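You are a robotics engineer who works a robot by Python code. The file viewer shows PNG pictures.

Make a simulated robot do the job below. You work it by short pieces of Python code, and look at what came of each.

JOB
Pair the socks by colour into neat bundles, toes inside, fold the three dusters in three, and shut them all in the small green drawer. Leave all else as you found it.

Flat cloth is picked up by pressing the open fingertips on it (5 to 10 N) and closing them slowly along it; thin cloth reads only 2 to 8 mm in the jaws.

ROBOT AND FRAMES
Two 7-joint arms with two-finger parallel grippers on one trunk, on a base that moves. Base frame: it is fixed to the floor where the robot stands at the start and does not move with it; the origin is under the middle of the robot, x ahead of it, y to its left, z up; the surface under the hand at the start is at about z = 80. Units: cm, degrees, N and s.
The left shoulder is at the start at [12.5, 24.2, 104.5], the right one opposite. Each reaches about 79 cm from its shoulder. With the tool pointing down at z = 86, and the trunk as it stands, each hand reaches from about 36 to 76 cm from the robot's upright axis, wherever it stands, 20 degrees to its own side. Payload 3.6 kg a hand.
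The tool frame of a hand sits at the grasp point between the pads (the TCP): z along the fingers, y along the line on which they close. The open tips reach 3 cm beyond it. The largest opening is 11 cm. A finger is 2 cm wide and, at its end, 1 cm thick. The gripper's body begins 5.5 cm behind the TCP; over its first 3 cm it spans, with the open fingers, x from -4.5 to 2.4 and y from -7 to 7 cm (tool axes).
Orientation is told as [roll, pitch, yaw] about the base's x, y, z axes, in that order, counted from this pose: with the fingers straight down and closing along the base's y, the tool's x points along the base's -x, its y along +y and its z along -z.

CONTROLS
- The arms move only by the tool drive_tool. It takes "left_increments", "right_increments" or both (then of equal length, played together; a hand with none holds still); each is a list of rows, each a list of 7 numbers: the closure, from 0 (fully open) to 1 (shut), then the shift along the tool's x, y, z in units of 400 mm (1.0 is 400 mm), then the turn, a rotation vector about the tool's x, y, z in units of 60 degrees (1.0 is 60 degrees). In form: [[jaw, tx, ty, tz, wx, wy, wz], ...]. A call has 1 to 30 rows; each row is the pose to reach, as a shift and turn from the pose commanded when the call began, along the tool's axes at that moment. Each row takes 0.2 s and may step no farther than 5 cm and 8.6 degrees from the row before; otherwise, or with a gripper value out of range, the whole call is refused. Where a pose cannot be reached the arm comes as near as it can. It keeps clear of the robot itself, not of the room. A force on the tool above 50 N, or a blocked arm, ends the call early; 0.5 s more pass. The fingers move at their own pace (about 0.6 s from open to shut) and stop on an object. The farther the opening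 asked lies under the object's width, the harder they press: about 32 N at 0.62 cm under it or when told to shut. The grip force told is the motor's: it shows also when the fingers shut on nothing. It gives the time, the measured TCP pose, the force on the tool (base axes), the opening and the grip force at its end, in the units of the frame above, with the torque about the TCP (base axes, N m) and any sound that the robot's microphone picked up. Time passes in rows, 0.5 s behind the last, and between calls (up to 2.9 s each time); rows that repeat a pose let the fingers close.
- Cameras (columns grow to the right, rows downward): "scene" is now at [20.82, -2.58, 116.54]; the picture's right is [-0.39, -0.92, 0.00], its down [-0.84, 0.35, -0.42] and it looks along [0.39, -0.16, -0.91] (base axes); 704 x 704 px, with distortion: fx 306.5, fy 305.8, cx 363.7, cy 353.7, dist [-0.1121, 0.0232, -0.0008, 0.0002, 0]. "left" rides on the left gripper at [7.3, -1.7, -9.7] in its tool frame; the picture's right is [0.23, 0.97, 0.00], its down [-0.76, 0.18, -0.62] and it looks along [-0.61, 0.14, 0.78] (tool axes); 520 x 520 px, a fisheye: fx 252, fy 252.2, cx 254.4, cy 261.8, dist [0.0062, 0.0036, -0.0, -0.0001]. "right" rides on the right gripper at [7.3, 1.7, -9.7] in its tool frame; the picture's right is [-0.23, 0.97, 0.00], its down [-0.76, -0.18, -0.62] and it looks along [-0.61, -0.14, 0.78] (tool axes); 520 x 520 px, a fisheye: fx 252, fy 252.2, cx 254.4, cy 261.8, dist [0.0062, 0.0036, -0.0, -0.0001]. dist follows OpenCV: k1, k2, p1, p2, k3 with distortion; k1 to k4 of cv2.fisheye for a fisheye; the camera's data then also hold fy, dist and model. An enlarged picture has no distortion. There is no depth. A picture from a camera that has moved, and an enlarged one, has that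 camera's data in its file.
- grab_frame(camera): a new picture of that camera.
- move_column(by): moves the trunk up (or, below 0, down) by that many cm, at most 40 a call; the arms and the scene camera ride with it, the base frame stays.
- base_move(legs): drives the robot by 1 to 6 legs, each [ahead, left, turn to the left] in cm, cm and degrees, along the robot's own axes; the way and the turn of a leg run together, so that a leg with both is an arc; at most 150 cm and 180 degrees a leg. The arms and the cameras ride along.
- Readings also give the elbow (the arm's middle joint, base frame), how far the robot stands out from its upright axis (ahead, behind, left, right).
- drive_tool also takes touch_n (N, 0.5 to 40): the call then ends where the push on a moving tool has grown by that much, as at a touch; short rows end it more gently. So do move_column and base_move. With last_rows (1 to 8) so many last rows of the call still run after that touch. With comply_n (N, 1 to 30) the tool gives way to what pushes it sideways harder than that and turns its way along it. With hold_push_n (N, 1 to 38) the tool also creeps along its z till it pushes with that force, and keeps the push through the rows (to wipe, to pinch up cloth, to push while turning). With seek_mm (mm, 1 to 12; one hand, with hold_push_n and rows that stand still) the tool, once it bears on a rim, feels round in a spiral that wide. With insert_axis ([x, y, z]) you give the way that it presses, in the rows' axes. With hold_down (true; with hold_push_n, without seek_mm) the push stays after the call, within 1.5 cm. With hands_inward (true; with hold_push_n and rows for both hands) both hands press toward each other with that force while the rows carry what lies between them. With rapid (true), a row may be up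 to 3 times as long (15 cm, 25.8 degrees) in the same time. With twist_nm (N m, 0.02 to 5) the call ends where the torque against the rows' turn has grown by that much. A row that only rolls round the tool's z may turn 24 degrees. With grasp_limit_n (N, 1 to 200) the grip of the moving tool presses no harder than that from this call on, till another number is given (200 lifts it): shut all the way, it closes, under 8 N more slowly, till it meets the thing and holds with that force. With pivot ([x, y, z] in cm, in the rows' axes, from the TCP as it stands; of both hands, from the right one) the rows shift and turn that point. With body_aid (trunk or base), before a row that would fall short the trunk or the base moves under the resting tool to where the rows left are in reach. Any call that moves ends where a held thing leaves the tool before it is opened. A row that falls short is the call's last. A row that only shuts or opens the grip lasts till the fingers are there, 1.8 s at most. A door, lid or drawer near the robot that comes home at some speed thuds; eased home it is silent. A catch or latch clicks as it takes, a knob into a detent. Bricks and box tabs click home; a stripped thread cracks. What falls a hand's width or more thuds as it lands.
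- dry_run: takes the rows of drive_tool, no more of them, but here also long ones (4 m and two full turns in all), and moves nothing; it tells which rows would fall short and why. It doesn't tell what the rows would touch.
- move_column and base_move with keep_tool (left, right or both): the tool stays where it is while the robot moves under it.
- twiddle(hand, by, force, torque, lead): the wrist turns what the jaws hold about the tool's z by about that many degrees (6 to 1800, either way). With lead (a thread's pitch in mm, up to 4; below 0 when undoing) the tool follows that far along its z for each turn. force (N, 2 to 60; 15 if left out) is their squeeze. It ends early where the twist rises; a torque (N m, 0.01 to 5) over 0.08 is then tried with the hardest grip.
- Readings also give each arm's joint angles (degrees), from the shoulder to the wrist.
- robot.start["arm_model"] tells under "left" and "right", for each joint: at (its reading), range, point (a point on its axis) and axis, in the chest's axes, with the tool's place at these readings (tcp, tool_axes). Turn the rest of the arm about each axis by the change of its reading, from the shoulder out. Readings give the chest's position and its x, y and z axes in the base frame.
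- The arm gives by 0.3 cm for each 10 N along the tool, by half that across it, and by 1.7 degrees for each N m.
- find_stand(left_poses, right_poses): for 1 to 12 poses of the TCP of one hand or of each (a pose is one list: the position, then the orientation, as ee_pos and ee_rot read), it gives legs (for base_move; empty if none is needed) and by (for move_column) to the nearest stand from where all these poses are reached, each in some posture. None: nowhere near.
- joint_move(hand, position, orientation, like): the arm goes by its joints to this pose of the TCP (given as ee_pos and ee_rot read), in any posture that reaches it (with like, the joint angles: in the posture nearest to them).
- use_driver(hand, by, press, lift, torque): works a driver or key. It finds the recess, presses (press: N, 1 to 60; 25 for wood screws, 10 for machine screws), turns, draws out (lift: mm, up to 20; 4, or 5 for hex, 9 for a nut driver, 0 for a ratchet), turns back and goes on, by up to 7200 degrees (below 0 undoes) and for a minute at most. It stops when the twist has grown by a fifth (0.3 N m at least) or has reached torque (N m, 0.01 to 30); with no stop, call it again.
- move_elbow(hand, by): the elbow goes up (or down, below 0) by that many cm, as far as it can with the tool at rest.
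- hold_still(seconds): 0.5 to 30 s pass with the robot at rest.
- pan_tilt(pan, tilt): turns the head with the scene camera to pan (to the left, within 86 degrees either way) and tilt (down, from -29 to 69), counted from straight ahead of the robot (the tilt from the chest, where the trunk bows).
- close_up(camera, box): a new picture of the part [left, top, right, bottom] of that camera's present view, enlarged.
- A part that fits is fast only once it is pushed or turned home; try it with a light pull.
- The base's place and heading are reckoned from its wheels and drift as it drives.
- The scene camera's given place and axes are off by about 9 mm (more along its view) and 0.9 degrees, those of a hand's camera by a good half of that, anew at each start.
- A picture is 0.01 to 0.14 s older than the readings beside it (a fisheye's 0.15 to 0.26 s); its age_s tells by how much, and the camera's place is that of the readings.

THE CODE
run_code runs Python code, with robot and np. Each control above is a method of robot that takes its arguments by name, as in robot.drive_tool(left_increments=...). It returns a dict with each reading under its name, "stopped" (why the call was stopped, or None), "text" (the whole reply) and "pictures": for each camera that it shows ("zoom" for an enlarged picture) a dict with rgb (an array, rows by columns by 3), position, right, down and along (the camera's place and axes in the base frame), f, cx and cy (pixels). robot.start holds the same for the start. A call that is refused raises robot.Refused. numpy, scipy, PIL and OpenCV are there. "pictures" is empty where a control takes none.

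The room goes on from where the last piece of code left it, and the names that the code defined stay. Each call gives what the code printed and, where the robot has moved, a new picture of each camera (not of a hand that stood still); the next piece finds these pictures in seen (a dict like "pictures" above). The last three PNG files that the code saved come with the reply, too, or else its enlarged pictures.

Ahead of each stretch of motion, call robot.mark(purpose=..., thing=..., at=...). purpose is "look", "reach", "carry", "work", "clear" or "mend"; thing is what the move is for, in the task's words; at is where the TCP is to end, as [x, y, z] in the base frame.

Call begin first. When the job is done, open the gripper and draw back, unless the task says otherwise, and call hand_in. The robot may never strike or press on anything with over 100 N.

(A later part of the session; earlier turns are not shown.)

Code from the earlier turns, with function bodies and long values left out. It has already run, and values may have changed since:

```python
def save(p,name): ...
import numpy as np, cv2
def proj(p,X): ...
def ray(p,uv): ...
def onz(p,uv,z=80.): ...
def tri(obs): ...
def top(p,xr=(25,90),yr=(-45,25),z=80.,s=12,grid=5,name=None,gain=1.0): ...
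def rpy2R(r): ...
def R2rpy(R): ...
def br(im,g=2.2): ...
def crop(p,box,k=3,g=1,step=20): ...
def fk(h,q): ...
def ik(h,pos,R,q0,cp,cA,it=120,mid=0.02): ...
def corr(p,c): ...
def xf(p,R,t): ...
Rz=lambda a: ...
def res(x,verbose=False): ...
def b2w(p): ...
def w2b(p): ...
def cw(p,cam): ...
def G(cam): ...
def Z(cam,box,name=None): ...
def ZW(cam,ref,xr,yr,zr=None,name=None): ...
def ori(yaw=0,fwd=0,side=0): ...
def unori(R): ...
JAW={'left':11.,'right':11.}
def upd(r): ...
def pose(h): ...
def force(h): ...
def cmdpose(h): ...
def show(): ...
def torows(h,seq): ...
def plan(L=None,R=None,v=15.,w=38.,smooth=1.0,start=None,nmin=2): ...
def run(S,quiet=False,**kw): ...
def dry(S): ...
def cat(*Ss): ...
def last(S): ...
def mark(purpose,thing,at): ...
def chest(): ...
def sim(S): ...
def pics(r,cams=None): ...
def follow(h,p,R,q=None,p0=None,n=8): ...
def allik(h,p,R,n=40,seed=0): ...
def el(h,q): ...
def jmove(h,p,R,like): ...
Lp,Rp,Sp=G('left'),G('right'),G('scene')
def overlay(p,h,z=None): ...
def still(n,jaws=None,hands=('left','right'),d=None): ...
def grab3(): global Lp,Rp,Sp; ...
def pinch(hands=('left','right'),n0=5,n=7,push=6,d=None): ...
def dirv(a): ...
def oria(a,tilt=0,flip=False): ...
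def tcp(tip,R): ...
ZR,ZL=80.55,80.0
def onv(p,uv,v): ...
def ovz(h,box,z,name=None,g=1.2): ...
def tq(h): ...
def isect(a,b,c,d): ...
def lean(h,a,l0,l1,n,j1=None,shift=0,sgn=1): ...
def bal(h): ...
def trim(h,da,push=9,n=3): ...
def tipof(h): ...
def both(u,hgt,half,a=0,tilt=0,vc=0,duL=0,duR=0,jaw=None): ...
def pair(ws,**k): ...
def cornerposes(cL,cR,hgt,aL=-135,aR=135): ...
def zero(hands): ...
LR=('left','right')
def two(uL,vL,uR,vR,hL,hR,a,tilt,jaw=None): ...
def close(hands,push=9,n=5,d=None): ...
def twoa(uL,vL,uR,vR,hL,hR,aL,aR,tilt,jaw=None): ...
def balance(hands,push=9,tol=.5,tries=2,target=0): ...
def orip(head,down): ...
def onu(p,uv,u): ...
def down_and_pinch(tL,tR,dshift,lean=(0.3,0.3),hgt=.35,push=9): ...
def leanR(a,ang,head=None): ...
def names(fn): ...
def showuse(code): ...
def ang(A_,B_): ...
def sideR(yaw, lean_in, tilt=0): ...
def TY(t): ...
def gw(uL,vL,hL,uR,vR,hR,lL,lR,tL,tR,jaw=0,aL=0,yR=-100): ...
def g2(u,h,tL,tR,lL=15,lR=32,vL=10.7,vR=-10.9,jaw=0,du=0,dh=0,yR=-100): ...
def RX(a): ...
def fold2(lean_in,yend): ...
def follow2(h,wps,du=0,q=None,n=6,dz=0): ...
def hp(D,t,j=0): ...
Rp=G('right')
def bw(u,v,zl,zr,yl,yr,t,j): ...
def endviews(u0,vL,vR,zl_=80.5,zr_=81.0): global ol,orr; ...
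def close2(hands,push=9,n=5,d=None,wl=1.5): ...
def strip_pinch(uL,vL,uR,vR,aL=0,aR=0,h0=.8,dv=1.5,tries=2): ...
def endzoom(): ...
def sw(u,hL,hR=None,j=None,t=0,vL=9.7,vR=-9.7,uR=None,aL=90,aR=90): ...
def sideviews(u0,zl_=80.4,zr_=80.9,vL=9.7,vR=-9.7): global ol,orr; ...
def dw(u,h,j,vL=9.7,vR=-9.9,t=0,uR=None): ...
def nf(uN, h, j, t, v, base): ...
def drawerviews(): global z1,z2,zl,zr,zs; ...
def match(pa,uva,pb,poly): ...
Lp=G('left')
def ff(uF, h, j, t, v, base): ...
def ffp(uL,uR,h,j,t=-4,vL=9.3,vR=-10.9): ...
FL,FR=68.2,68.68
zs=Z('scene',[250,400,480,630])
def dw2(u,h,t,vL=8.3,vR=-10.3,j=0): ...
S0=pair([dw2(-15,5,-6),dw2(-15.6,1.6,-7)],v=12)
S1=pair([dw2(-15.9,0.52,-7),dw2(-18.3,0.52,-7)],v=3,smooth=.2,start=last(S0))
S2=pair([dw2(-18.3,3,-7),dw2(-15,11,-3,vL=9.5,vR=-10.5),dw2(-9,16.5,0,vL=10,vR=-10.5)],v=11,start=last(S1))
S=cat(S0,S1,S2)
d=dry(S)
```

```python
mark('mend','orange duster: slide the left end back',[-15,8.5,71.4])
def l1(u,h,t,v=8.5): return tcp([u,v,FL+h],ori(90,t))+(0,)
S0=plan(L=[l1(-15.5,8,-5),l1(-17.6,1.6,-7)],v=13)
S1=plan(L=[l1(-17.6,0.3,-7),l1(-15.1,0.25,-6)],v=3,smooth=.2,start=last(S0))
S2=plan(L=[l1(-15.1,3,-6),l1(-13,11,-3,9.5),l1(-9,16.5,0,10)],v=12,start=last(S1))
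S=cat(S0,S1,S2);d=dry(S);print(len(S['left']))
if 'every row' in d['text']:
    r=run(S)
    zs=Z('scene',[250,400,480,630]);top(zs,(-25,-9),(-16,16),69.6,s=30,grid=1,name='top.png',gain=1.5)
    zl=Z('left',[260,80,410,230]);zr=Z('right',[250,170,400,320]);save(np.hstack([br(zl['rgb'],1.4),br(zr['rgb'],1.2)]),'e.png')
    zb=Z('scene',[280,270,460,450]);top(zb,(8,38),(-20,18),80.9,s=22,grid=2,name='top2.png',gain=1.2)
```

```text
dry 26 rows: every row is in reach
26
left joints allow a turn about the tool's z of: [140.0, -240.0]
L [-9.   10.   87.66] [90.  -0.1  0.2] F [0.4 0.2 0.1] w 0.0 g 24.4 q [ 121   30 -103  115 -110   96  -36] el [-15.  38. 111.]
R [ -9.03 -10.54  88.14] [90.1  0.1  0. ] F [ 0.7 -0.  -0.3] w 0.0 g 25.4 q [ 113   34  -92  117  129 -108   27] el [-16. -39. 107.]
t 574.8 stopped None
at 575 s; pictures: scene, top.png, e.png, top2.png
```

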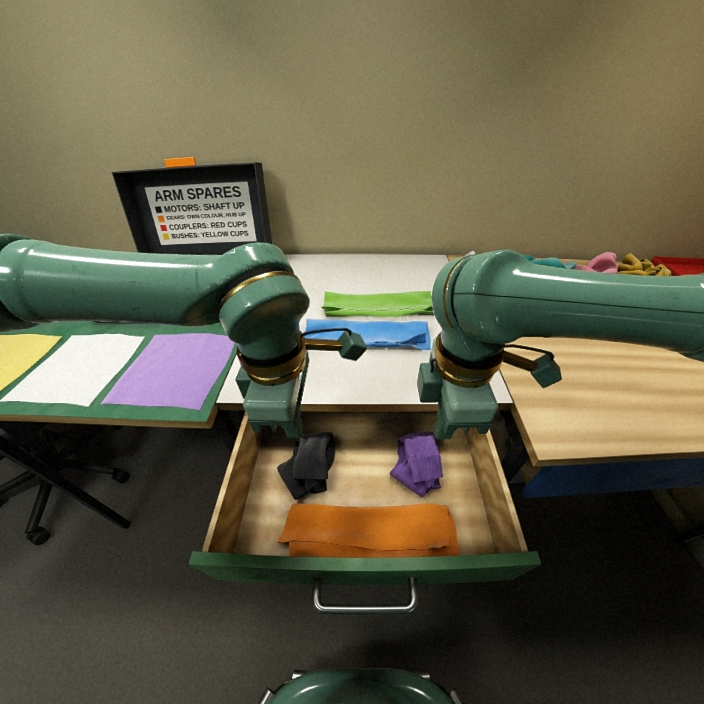

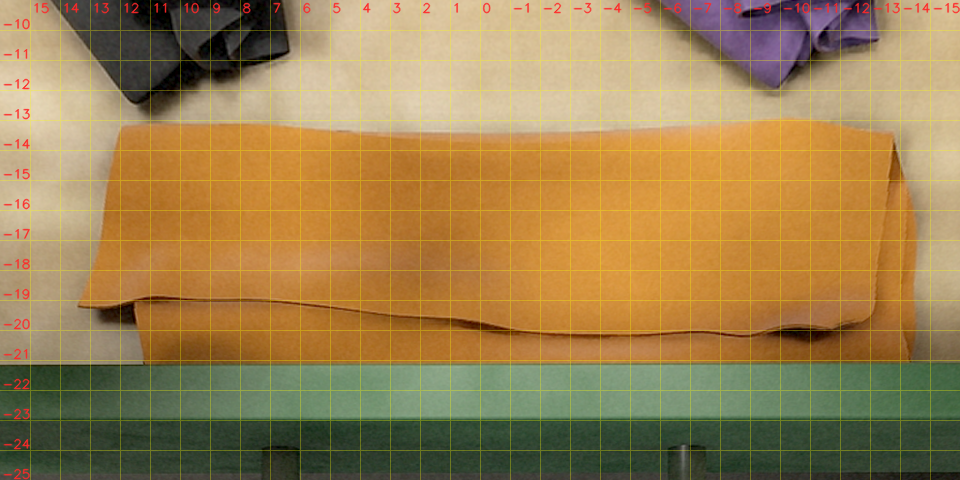

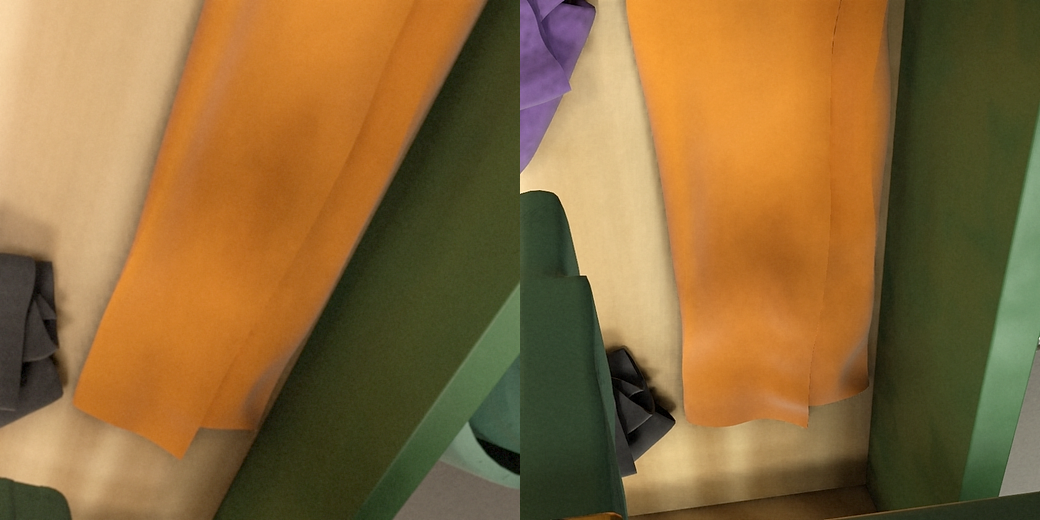

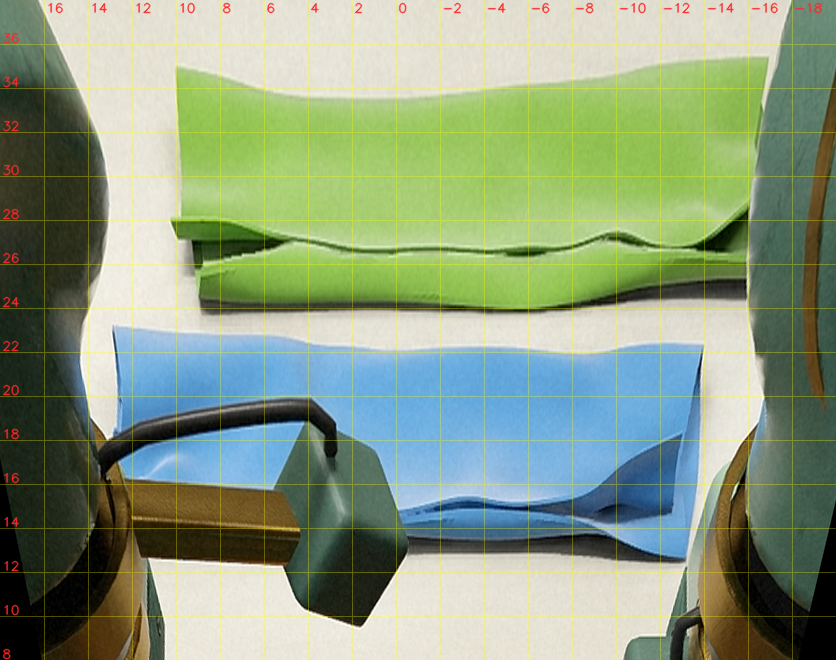

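```python
for ln in (45,55,65):
    for h,v_ in (('left',9.5),('right',-9.5)):
        w_=[tcp([u_,v_,z_],ori(90,t_))[:2] for u_,z_,t_ in ((19,80.7,30),(1.5,80.7,30),(-6,85,ln),(-0.8,80.6,ln),(-6,86,35),(-14,84,0),(-19,77,-8),(-16,70.5,-25))]
        o_=follow2(h,w_,0)
        print(ln,h,[e for q,e in o_],o_[3][0],o_[-1][0])
for ln in (40,45,50,55):
    for h,v_ in (('left',6),('right',-13)):
        o_=follow2(h,[tcp([31,v_,80.7],ori(90,ln))[:2]],0);print('green',ln,h,o_)
```

```text
45 left [0.02, 0.0, 0.03, 0.02, 0.0, 0.0, 0.0, 0.0] [ 131.   16. -132.  127. -162.   83.   15.] [ 111.   21. -122.  103.  -88.   78.  -43.]
45 right [0.02, 0.0, 0.01, 0.01, 0.0, 0.0, 0.0, 0.0] [  96.   33.  -97.  128.   66. -111.   43.] [  87.   30.  -92.  104.  129. -109.   19.]
55 left [0.02, 0.0, 0.02, 1.44, 0.01, 0.01, 0.0, 0.01] [ 141.   -4. -145.  128. -162.   79.   40.] [ 120.   14. -134.  103.  -73.   66.  -45.]
55 right [0.02, 0.0, 0.38, 0.01, 0.0, 0.0, 0.0, 0.0] [  95.   32. -104.  131.   54. -116.   52.] [  88.   30.  -93.  104.  129. -108.   19.]
65 left [0.02, 0.0, 1.39, 3.56, 0.01, 0.01, 0.0, 0.01] [ 140.  -12. -145.  127. -162.   90.   42.] [ 119.   15. -133.  103.  -74.   67.  -44.]
65 right [0.02, 0.0, 0.58, 0.02, 0.01, 0.0, 0.0, 0.0] [  96.   30. -112.  131.   44. -122.   61.] [  90.   30.  -95.  104.  130. -105.   17.]
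green 40 left [(array([ 101.,   -9., -103.,   16., -117.,   51.,  -67.]), 2.7)]
green 40 right [(array([ 99.,  -5., -76.,  11.,  74., -53., -55.]), 0.87)]
green 45 left [(array([ 100.,  -10., -103.,   17., -121.,   47.,  -61.]), 1.71)]
green 45 right [(array([ 97.,  -0., -77.,  21.,  67., -51., -46.]), 0.03)]
green 50 left [(array([  98.,  -13.,  -97.,   11., -129.,   42.,  -59.]), 0.7)]
green 50 right [(array([ 94.,   6., -80.,  34.,  57., -50., -33.]), 0.02)]
green 55 left [(array([  97.,  -11., -100.,   16., -137.,   39.,  -47.]), 0.03)]
green 55 right [(array([ 93.,   9., -83.,  41.,  47., -47., -24.]), 0.03)]
at 575 s; pictures: none, as the robot has not moved
```

```python
mark('reach','blue duster',[18,9,85.5])
S=pair([sw(6,6.5,j=0,t=15,vL=9.3,vR=-10),sw(19.6,2.8,j=0,t=28,vL=8.8,vR=-9.8)],v=18);d=dry(S)
if 'every row' in d['text']:
    r=run(S);sideviews(18,vL=8.8,vR=-9.8)
```

```text
dry 10 rows: every row is in reach
left joints allow a turn about the tool's z of: [120.0, -240.0] | right joints allow a turn about the tool's z of: [190.0, -150.0]
L [18.19  8.84 85.44] [90.1 28.2  0. ] F [ 0.4 -0.1  0.7] w 0.0 g 24.7 q [ 112   11 -105   61 -122   74  -55] el [-12.  28. 107.]
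R [18.18 -9.75 86.05] [90.1 28.  -0.4] F [ 0.5 -0.3  0.1] w 0.0 g 24.4 q [101  15 -82  63  87 -89 -14] el [-12. -29. 102.]
t 577.4 stopped None
at 577 s; pictures: scene, right, left, e.png, o.png
```

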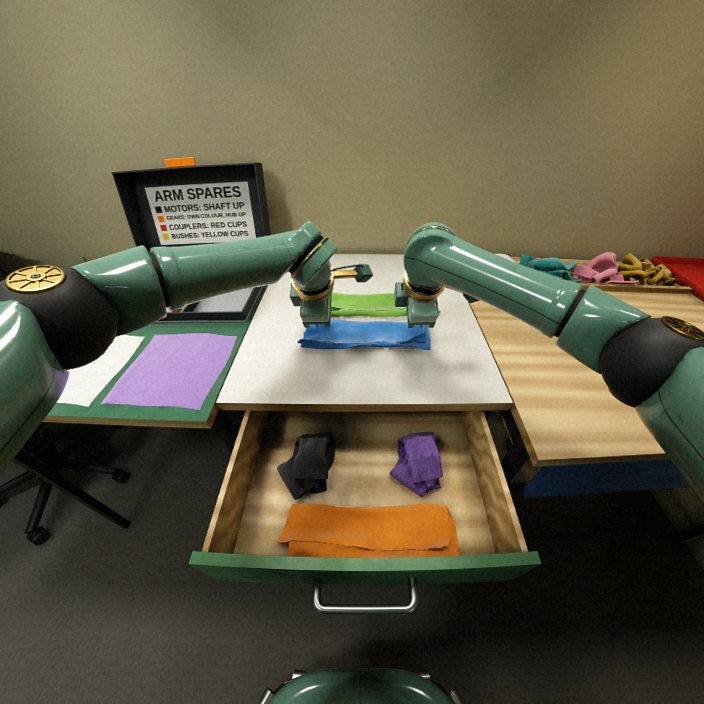

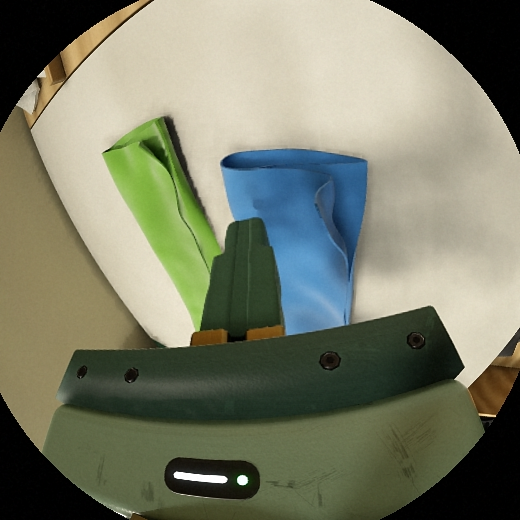

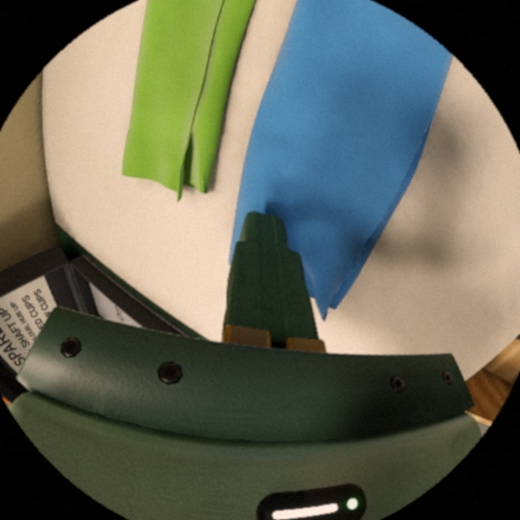

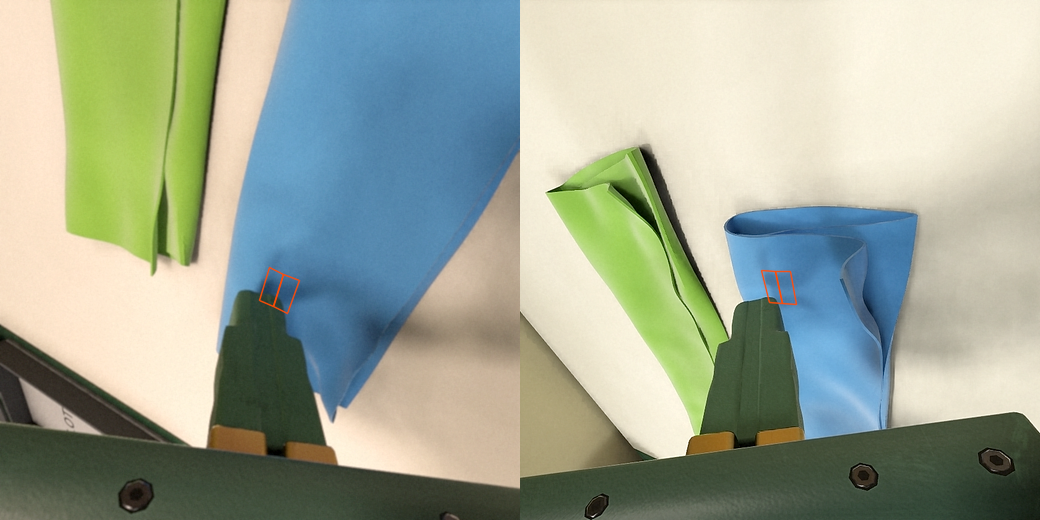

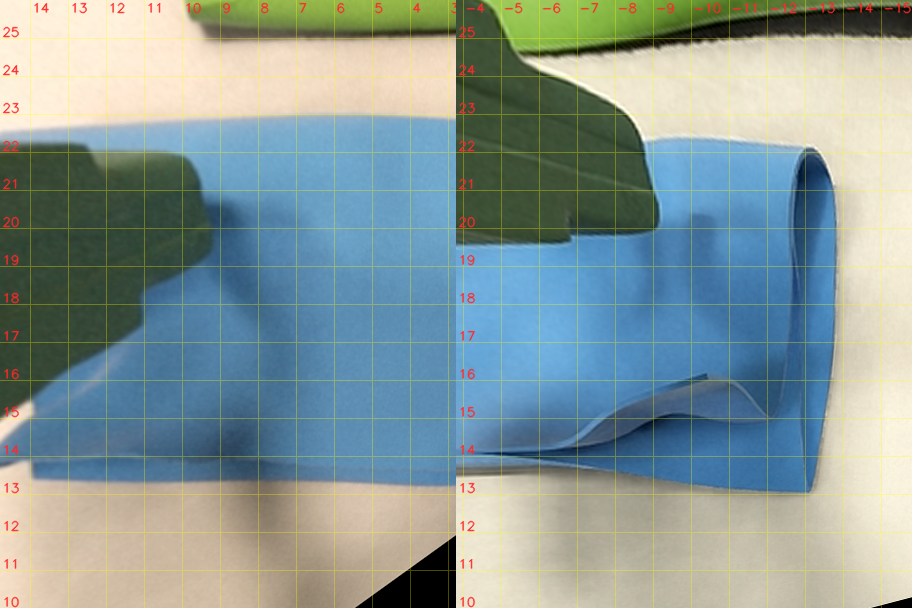

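```python
def slide(u0L,u0R,dL,dR,vL,vR,t0,t1,dvL=0,dvR=0,h0=.5,v=9):
    S=pair([sw(u0L,h0,j=0,t=t0,vL=vL,vR=vR,uR=u0R)],v=4);run(S,quiet=True)
    run(still(3,None,LR),hold_push_n=4)
    for i in range(2):
        if min(force('left')[2],force('right')[2])<2.2: run(still(3,None,LR),hold_push_n=4)
    if min(force('left')[2],force('right')[2])<2.2: print('no contact');return
    tl,tr=tipof('left'),tipof('right')
    dz=0.75*(np.sin(np.radians(t1))-np.sin(np.radians(t0)))
    pl,Rl=cmdpose('left');pr,Rr=cmdpose('right')
    cl,cr=pl+3*Rl[:,2],pr+3*Rr[:,2]
    S=plan(L=[tcp(cl+np.array([dL,dvL,dz]),ori(90,t1))+(0,)],R=[tcp(cr+np.array([dR,dvR,dz]),ori(90,t1))+(0,)],v=v)
    d=dry(S)
    if 'every row' in d['text']: return run(S,hold_push_n=4)
mark('carry','blue duster: slide it to the table edge',[1,8.8,83.3])
r=slide(19.3,19.2,-17.0,-16.8,8.8,-9.6,28,28)
sideviews(1,vL=8.8,vR=-9.6);zs=Z('scene',[260,330,470,540],'zs.png')
```

```text
left joints allow a turn about the tool's z of: [120.0, -240.0] | right joints allow a turn about the tool's z of: [190.0, -150.0]
left joints allow a turn about the tool's z of: [120.0, -240.0] | right joints allow a turn about the tool's z of: [190.0, -150.0]
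L [17.97  8.83 83.09] [90.2 27.8 -0. ] F [-0.8  0.8  4.4] w 0.0 g 24.9 q [ 110   11 -106   60 -123   72  -53] el [-12.  28. 105.]
R [17.89 -9.61 83.65] [90.1 28.   0.2] F [-0.2 -0.1  3.8] w 0.0 g 24.9 q [ 98  15 -82  64  84 -86 -14] el [-13. -29. 100.]
t 579.9 stopped None
dry 12 rows: every row is in reach
left joints allow a turn about the tool's z of: [180.0, -210.0] | right joints allow a turn about the tool's z of: [150.0, -190.0]
L [ 1.85  8.65 83.03] [89.9 29.8 -0.1] F [ 7.4 -0.2 28.8] w 0.0 g 24.7 q [ 117   25 -111  109 -142   83  -20] el [-14.  35. 109.]
R [ 1.99 -9.51 83.59] [89.9 30.   0.2] F [ 8.4  0.9 29.4] w 0.0 g 24.4 q [  98   32  -88  111   84 -102   23] el [-15. -37. 100.]
t 582.8 stopped None
at 583 s; pictures: scene, right, left, e.png, o.png, zs.png
```

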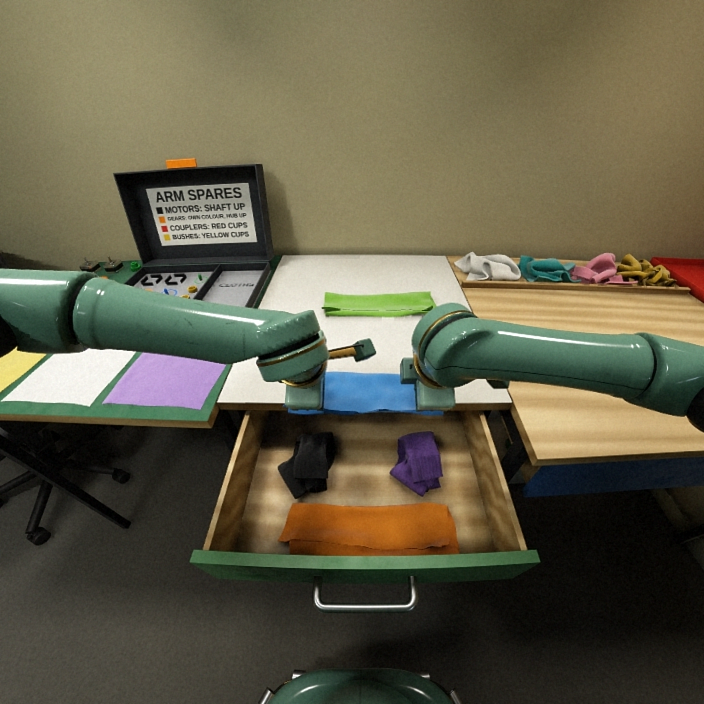

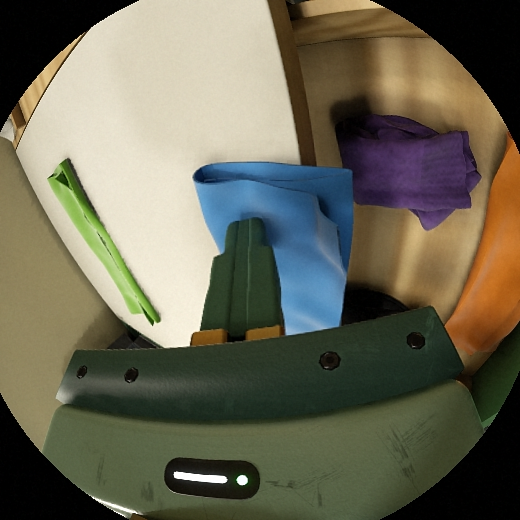

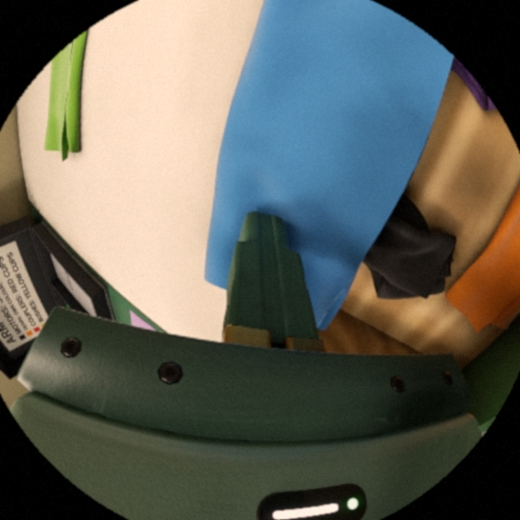

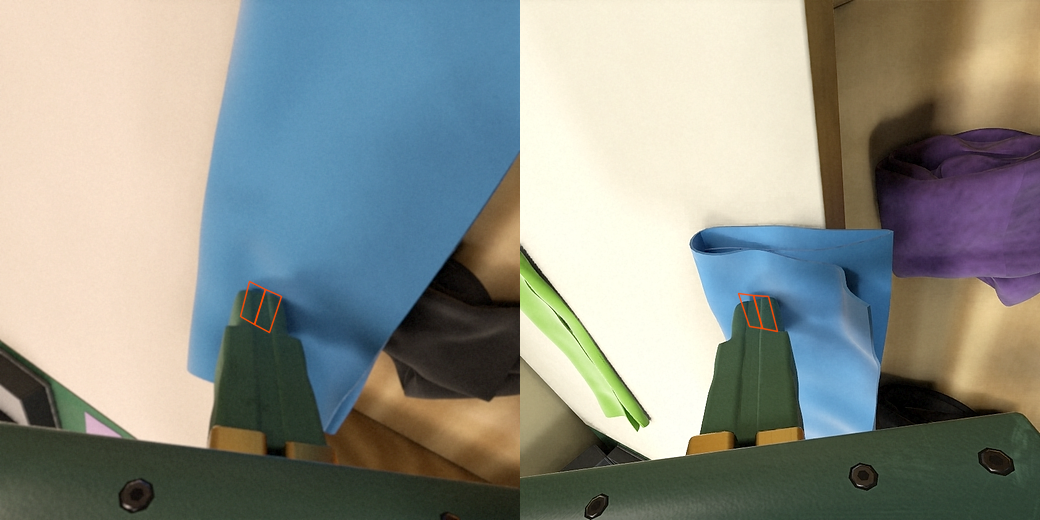

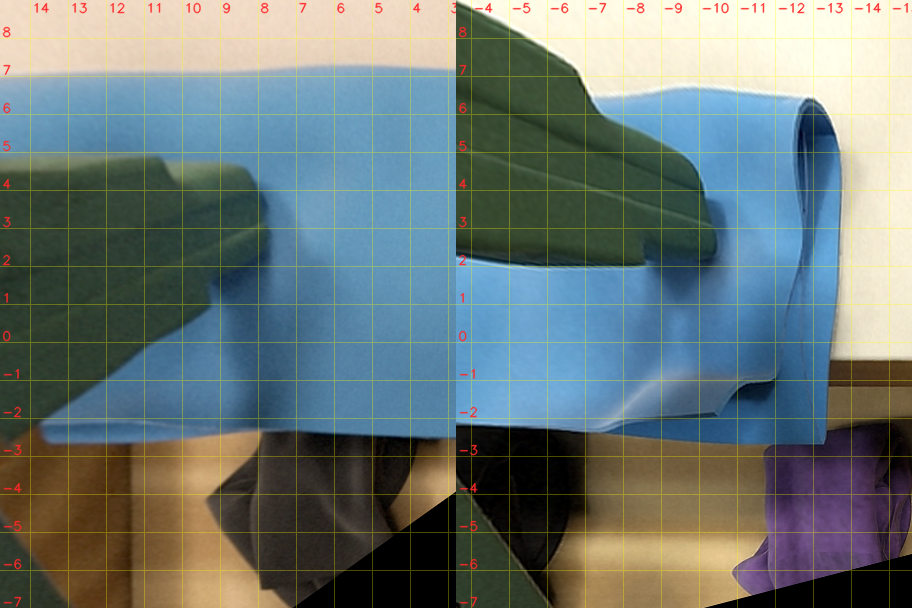

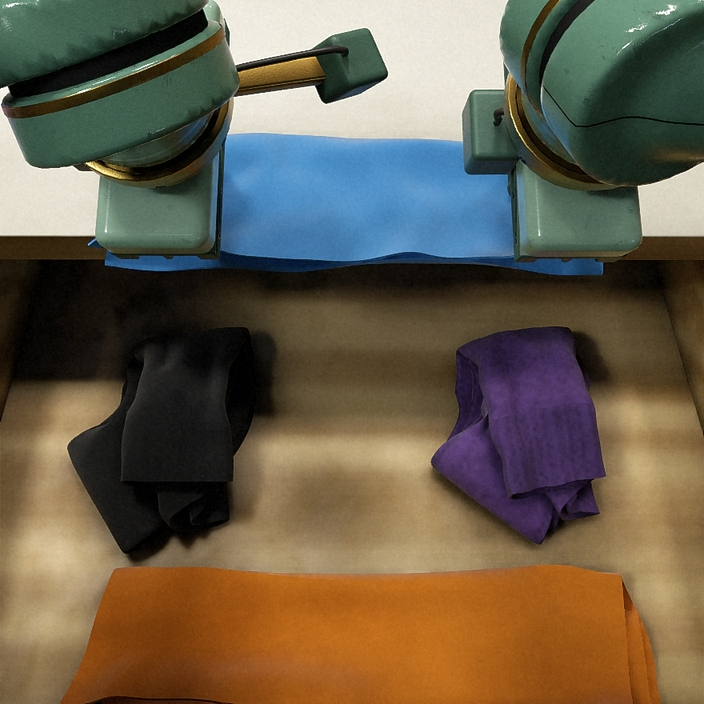

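```python
r=run(still(2,None,LR,[-.5,0,.55]))
print(tipof('left'),tipof('right'))
```

```text
left joints allow a turn about the tool's z of: [180.0, -210.0] | right joints allow a turn about the tool's z of: [150.0, -190.0]
L [ 1.35  8.72 83.04] [90.1 29.1  0. ] F [ 4.9  0.4 17.7] w 0.0 g 24.6 q [ 117   25 -111  110 -142   83  -20] el [-14.  35. 109.]
R [ 1.49 -9.55 83.61] [89.9 29.2  0.1] F [ 5.2 -0.4 17. ] w 0.0 g 24.8 q [  98   32  -88  112   85 -103   24] el [-15. -37. 101.]
t 583.7 stopped None
[ 2.81  8.72 80.42] [ 2.95 -9.55 80.99]
at 584 s; pictures: scene, right, left
```

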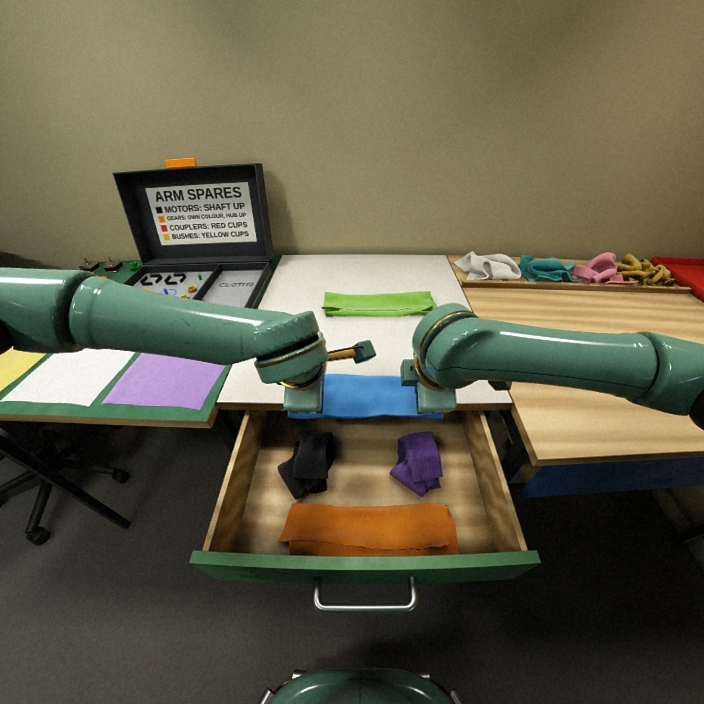

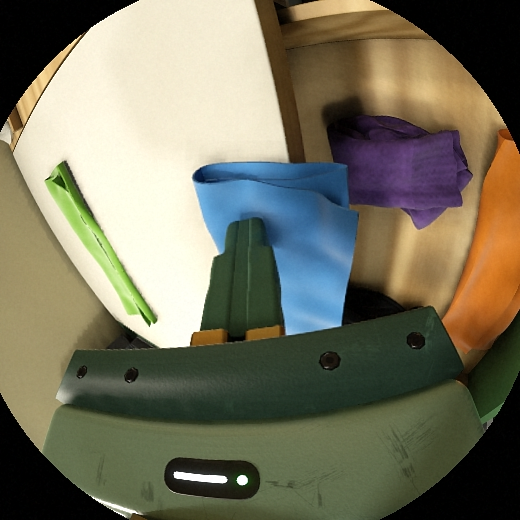

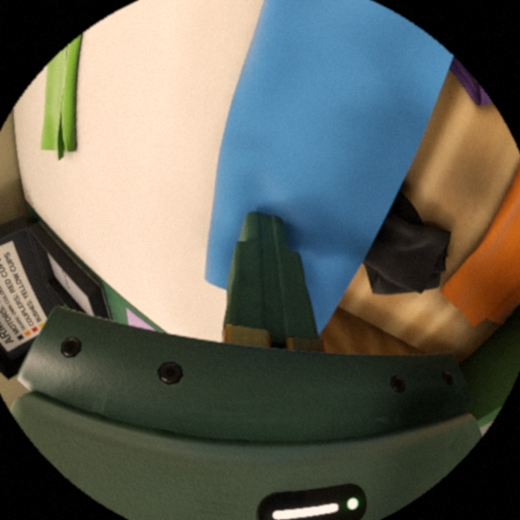

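```python
import inspect
show()
grab3()
save(np.hstack([br(Lp['rgb'],1.3),br(Rp['rgb'],1.1)]),'e.png')
save(br(Sp['rgb'],1.3),'s.png')
zs=Z('scene',[230,330,490,590]);top(zs,(-12,12),(-17,17),81.0,s=28,grid=1,name='top.png',gain=1.4)
print(JAW)
import dis
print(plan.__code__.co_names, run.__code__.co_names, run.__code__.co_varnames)
```

```text
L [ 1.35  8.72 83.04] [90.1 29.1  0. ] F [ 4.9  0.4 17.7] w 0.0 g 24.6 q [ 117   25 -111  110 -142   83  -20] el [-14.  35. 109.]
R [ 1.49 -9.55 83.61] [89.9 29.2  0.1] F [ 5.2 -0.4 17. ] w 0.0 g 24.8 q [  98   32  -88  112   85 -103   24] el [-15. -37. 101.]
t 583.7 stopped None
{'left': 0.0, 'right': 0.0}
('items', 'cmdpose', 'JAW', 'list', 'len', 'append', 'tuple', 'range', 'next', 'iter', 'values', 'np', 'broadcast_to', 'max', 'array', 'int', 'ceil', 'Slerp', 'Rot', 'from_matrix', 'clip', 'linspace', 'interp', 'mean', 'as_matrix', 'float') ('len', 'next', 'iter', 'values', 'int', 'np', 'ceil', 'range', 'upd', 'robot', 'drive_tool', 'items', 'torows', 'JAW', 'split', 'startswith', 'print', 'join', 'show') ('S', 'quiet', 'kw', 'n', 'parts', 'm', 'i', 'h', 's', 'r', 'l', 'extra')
at 584 s; pictures: e.png, s.png, top.png
```

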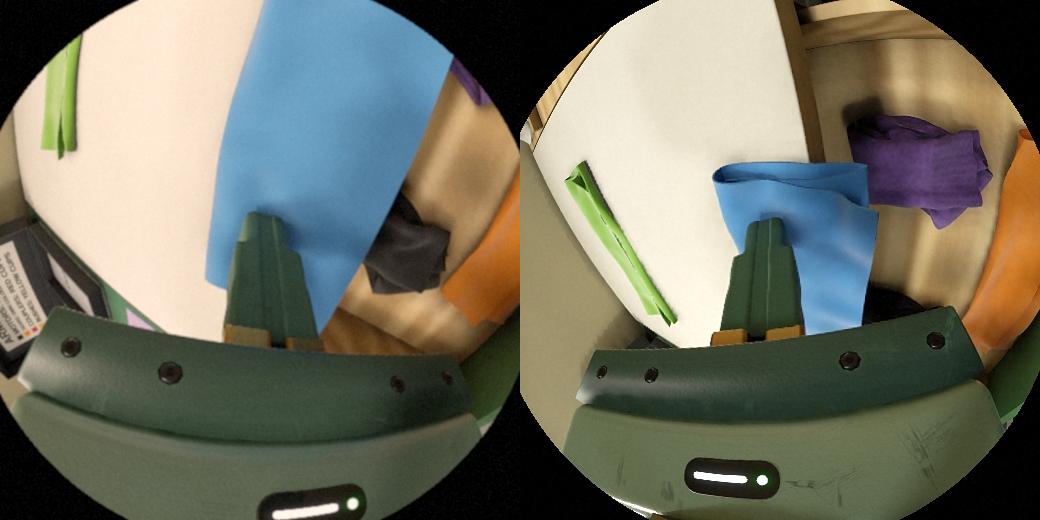

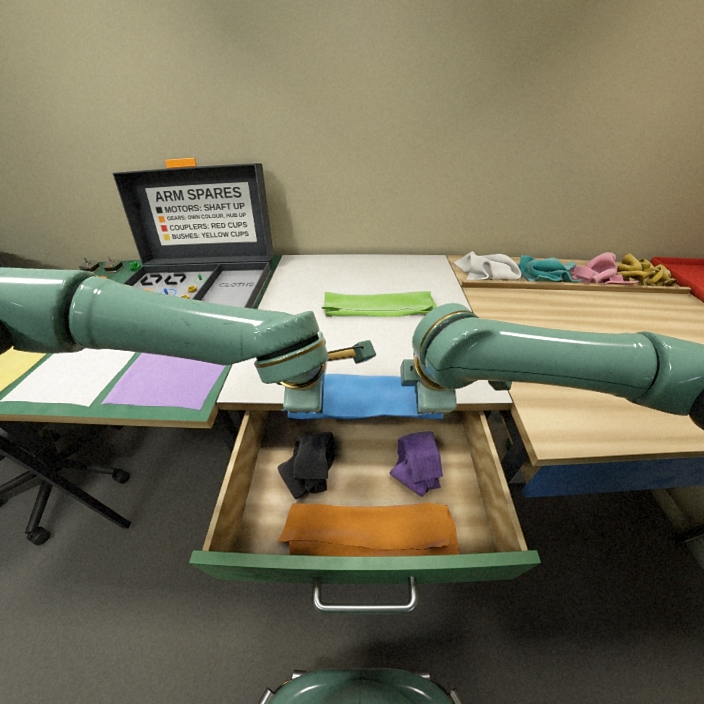

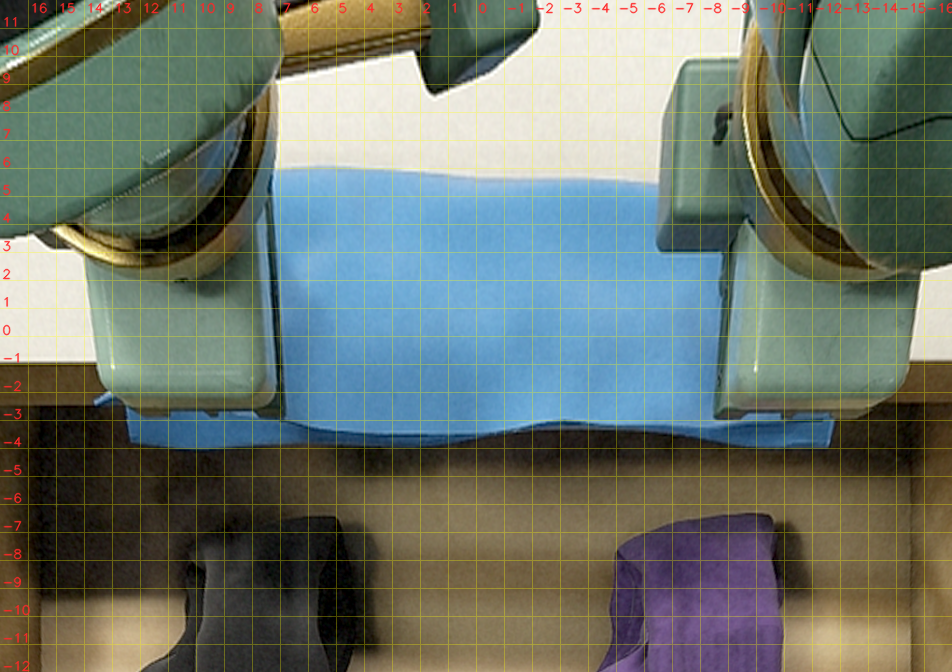

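```python
mark('carry','blue duster',[0.6,8.7,83.6])
S1=still(2,None,LR,d=[-0.05,0,0.6])
st=last(S1)
S2={h:[(st[h][0]+np.array([-0.25*(i+1),0,0]),st[h][1],0) for i in range(3)] for h in LR}
S=cat(S1,S2)
r=run(S)
grab3()
endzoom()
zs=Z('scene',[230,330,490,590]);top(zs,(-12,12),(-17,17),81.0,s=28,grid=1,name='top.png',gain=1.4)
```

```text
left joints allow a turn about the tool's z of: [180.0, -210.0] | right joints allow a turn about the tool's z of: [140.0, -190.0]
L [ 0.5   8.75 83.1 ] [90.1 28.3  0.1] F [ 1.1 -0.7  6.5] w 0.0 g 24.5 q [ 118   25 -111  112 -141   84  -20] el [-14.  36. 109.]
R [ 0.66 -9.62 83.63] [89.9 28.4 -0. ] F [2.1 0.4 5.9] w 0.0 g 24.9 q [  99   32  -89  114   87 -104   25] el [-16. -38. 101.]
t 585.1 stopped None
at 585 s; pictures: scene, right, left, e.png, top.png
```

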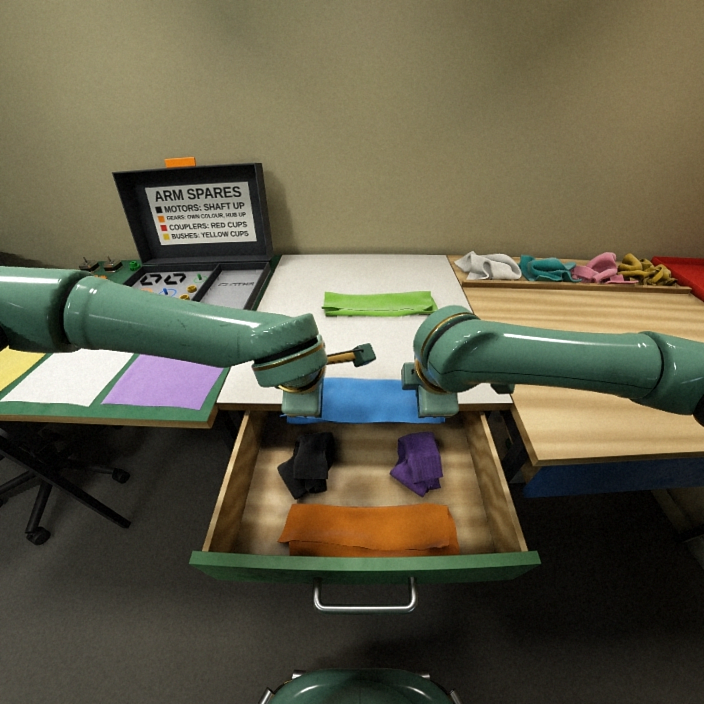

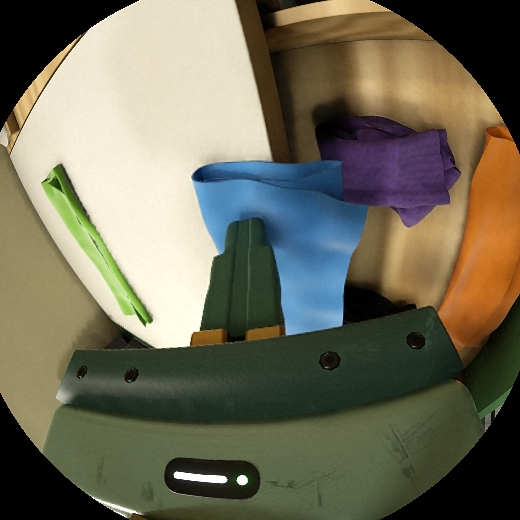

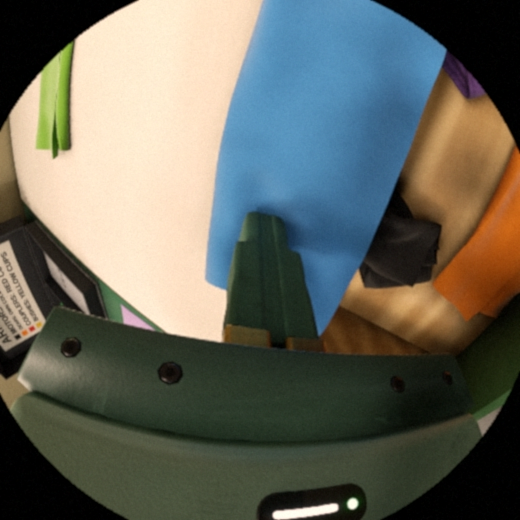

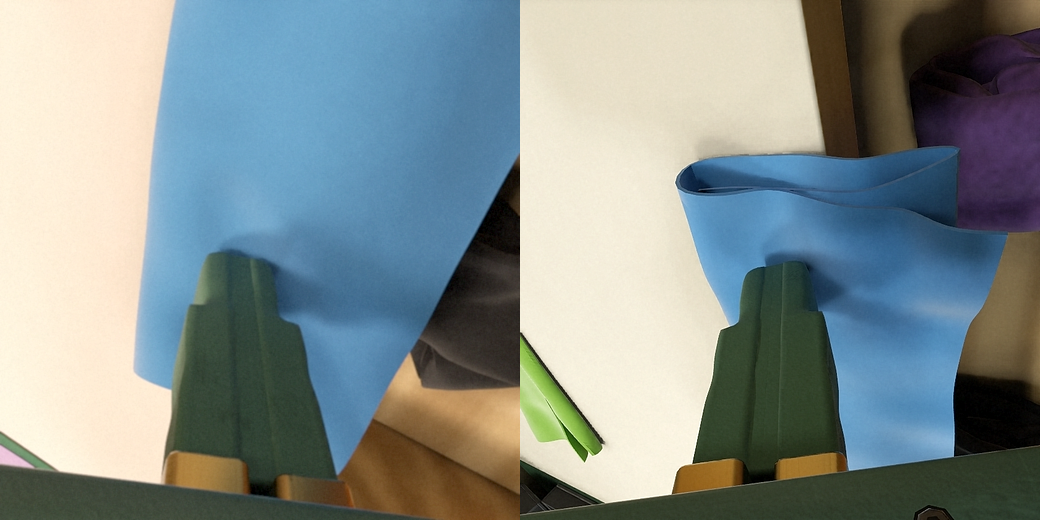

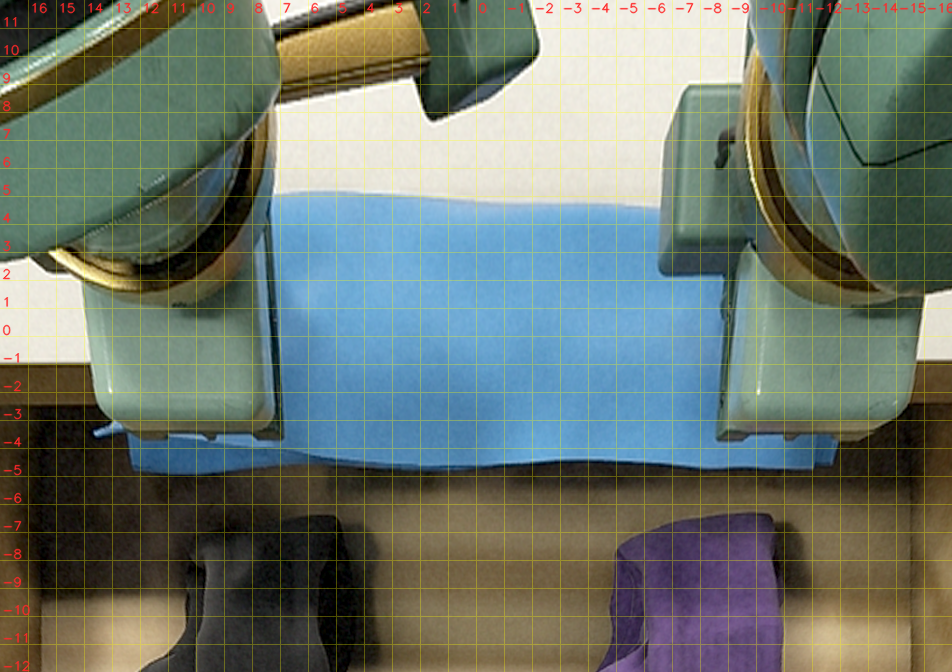

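```python
a_=top(Lp,(-8,8),(-6,18),ZL,s=28,grid=1,gain=1.3);b_=top(Rp,(-8,8),(-26,-2),ZR,s=28,grid=1,gain=1.1)
save(np.hstack([a_,b_]),'o.png')
def egpath(h,v,ue,t=45,t0=None):
    base=ZL if h=='left' else ZR
    p,R_=cmdpose(h);tp=p+3*R_[:,2];t0=28 if t0 is None else t0
    return [tcp([tp[0]-0.5,tp[1],base+3.2],ori(90,t0+2))+(0.5,),
            nf(-6.2,2.8,6,t0+8,v,base),
            nf(-6.6,-1.5,9.5,t-2,v,base),
            nf(-4.6,-3.8,10.5,t,v,base),
            nf(ue-1.0,-4.2,10.5,t,v,base)]
for h,v,ue in (('left',9.3,-0.4),('right',-9.6,-0.1)):
    w=egpath(h,v,ue)
    S=plan(**{('L' if h=='left' else 'R'):w},v=10)
    print(h,len(S[h]));d=dry(S)
    for p,R_,j in S[h]:
        tp=p+3*R_[:,2];b=ZL if h=='left' else ZR
        print(np.round((tp+R_[:,1]*j/2-[0,0,b])[[0,2]],1),np.round((tp-R_[:,1]*j/2-[0,0,b])[[0,2]],1),round(j,1))
```

```text
left 11
dry 11 rows: every row is in reach
[1.8 0.8] [1.9 0.9] 0.1
[1.2 2. ] [1.7 2.2] 0.5
[-0.3  2.9] [1.1 3.7] 1.6
[-2.7  3. ] [0.1 4.9] 3.4
[-5.   2.5] [-0.6  5.6] 5.4
[-6.3  0.9] [-0.5  5.6] 7.5
[-6.1 -1.3] [0.7 4.8] 9.2
[-5. -3.] [2.3 4. ] 10.2
[-3.3 -3.9] [4.1 3.5] 10.5
[-2.  -4.1] [5.5 3.3] 10.5
[-1.4 -4.2] [6.  3.2] 10.5
right 12
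dry 12 rows: every row is in reach
[2.  0.8] [2.  0.8] 0.1
[1.5 1.8] [1.9 2. ] 0.4
[0.2 2.8] [1.3 3.5] 1.3
[-1.9  3. ] [0.5 4.6] 2.9
[-4.2  2.8] [-0.4  5.4] 4.6
[-5.8  1.7] [-0.6  5.7] 6.5
[-6.3 -0.2] [0.  5.3] 8.4
[-5.7 -2.2] [1.3 4.5] 9.7
[-4.4 -3.4] [2.9 3.8] 10.3
[-2.8 -4. ] [4.6 3.4] 10.5
[-1.6 -4.1] [5.8 3.3] 10.5
[-1.1 -4.2] [6.3 3.2] 10.5
at 585 s; pictures: scene, o.png
```

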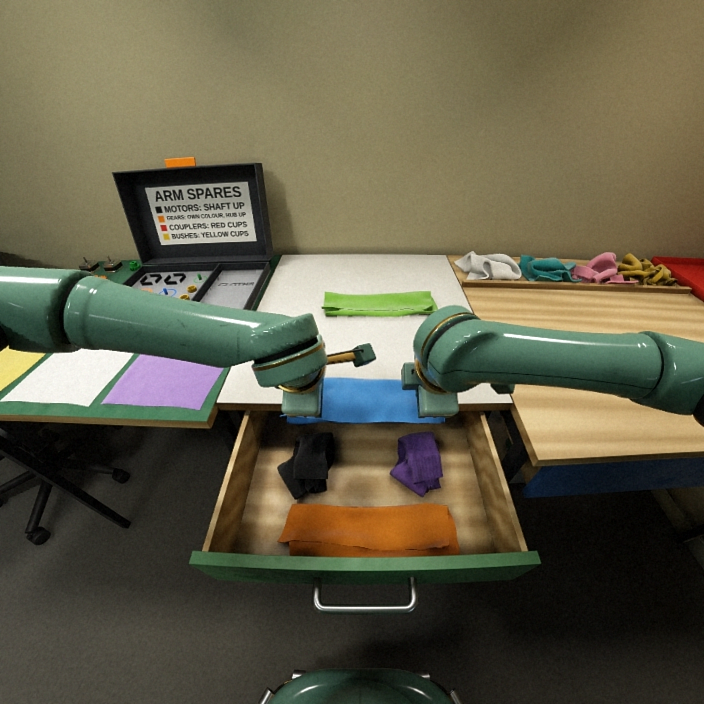

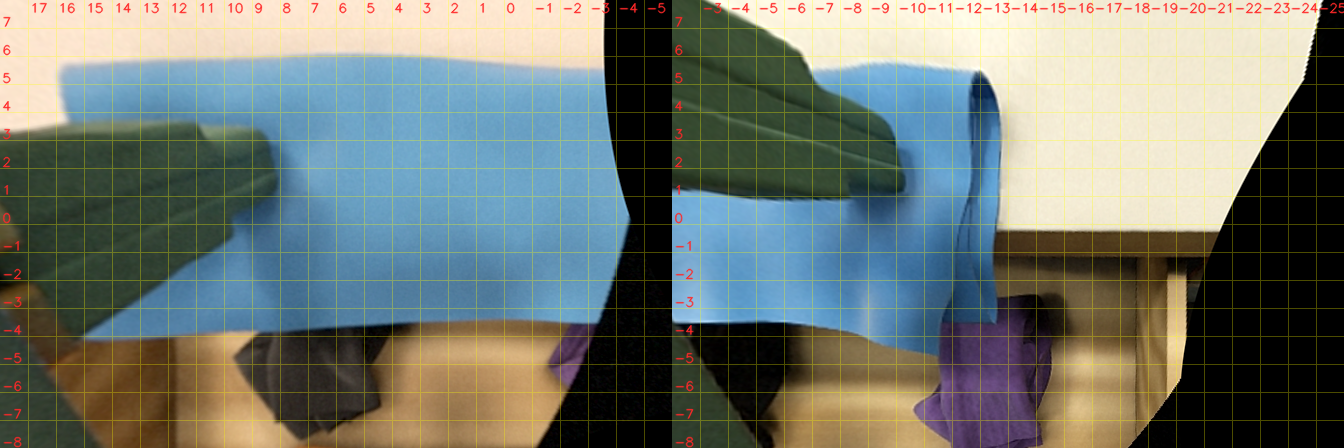

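```python
def eg1(h,v,t=45,t0=28,uo=-7.2):
    base=ZL if h=='left' else ZR
    p,R_=cmdpose(h);tp=p+3*R_[:,2]
    return [tcp([tp[0]-0.3,tp[1],base+4.0],ori(90,t0+2))+(0.5,),
            nf(uo+0.3,4.2,6,t0+8,v,base),
            nf(uo,-1.0,9.5,t-2,v,base),
            nf(uo+1.2,-4.0,10.5,t,v,base)]
S=plan(L=eg1('left',9.4),R=eg1('right',-9.6),v=11)
d=dry(S)
if 'every row' in d['text']:
    mark('reach','blue duster',S['left'][-1][0])
    r=run(S)
    grab3();endzoom()
    zs=Z('scene',[230,330,490,590]);top(zs,(-12,12),(-17,17),81.0,s=28,grid=1,name='top.png',gain=1.4)
```

```text
dry 10 rows: every row is in reach
left joints allow a turn about the tool's z of: [210.0, -150.0] | right joints allow a turn about the tool's z of: [200.0, -250.0]
L [-4.49  9.43 81.7 ] [89.9 44.6 -0.1] F [0.3 0.1 0.2] w 10.6 g 0.0 q [ 131   13 -134  129 -164   84   19] el [-14.  30. 115.]
R [-4.48 -9.5  82.24] [89.8 44.7 -0.1] F [ 0.7 -0.2  0.1] w 10.55 g 0.0 q [  97   33  -99  131   67 -114   48] el [-16. -38.  99.]
t 587.8 stopped None
at 588 s; pictures: scene, right, left, e.png, top.png
```

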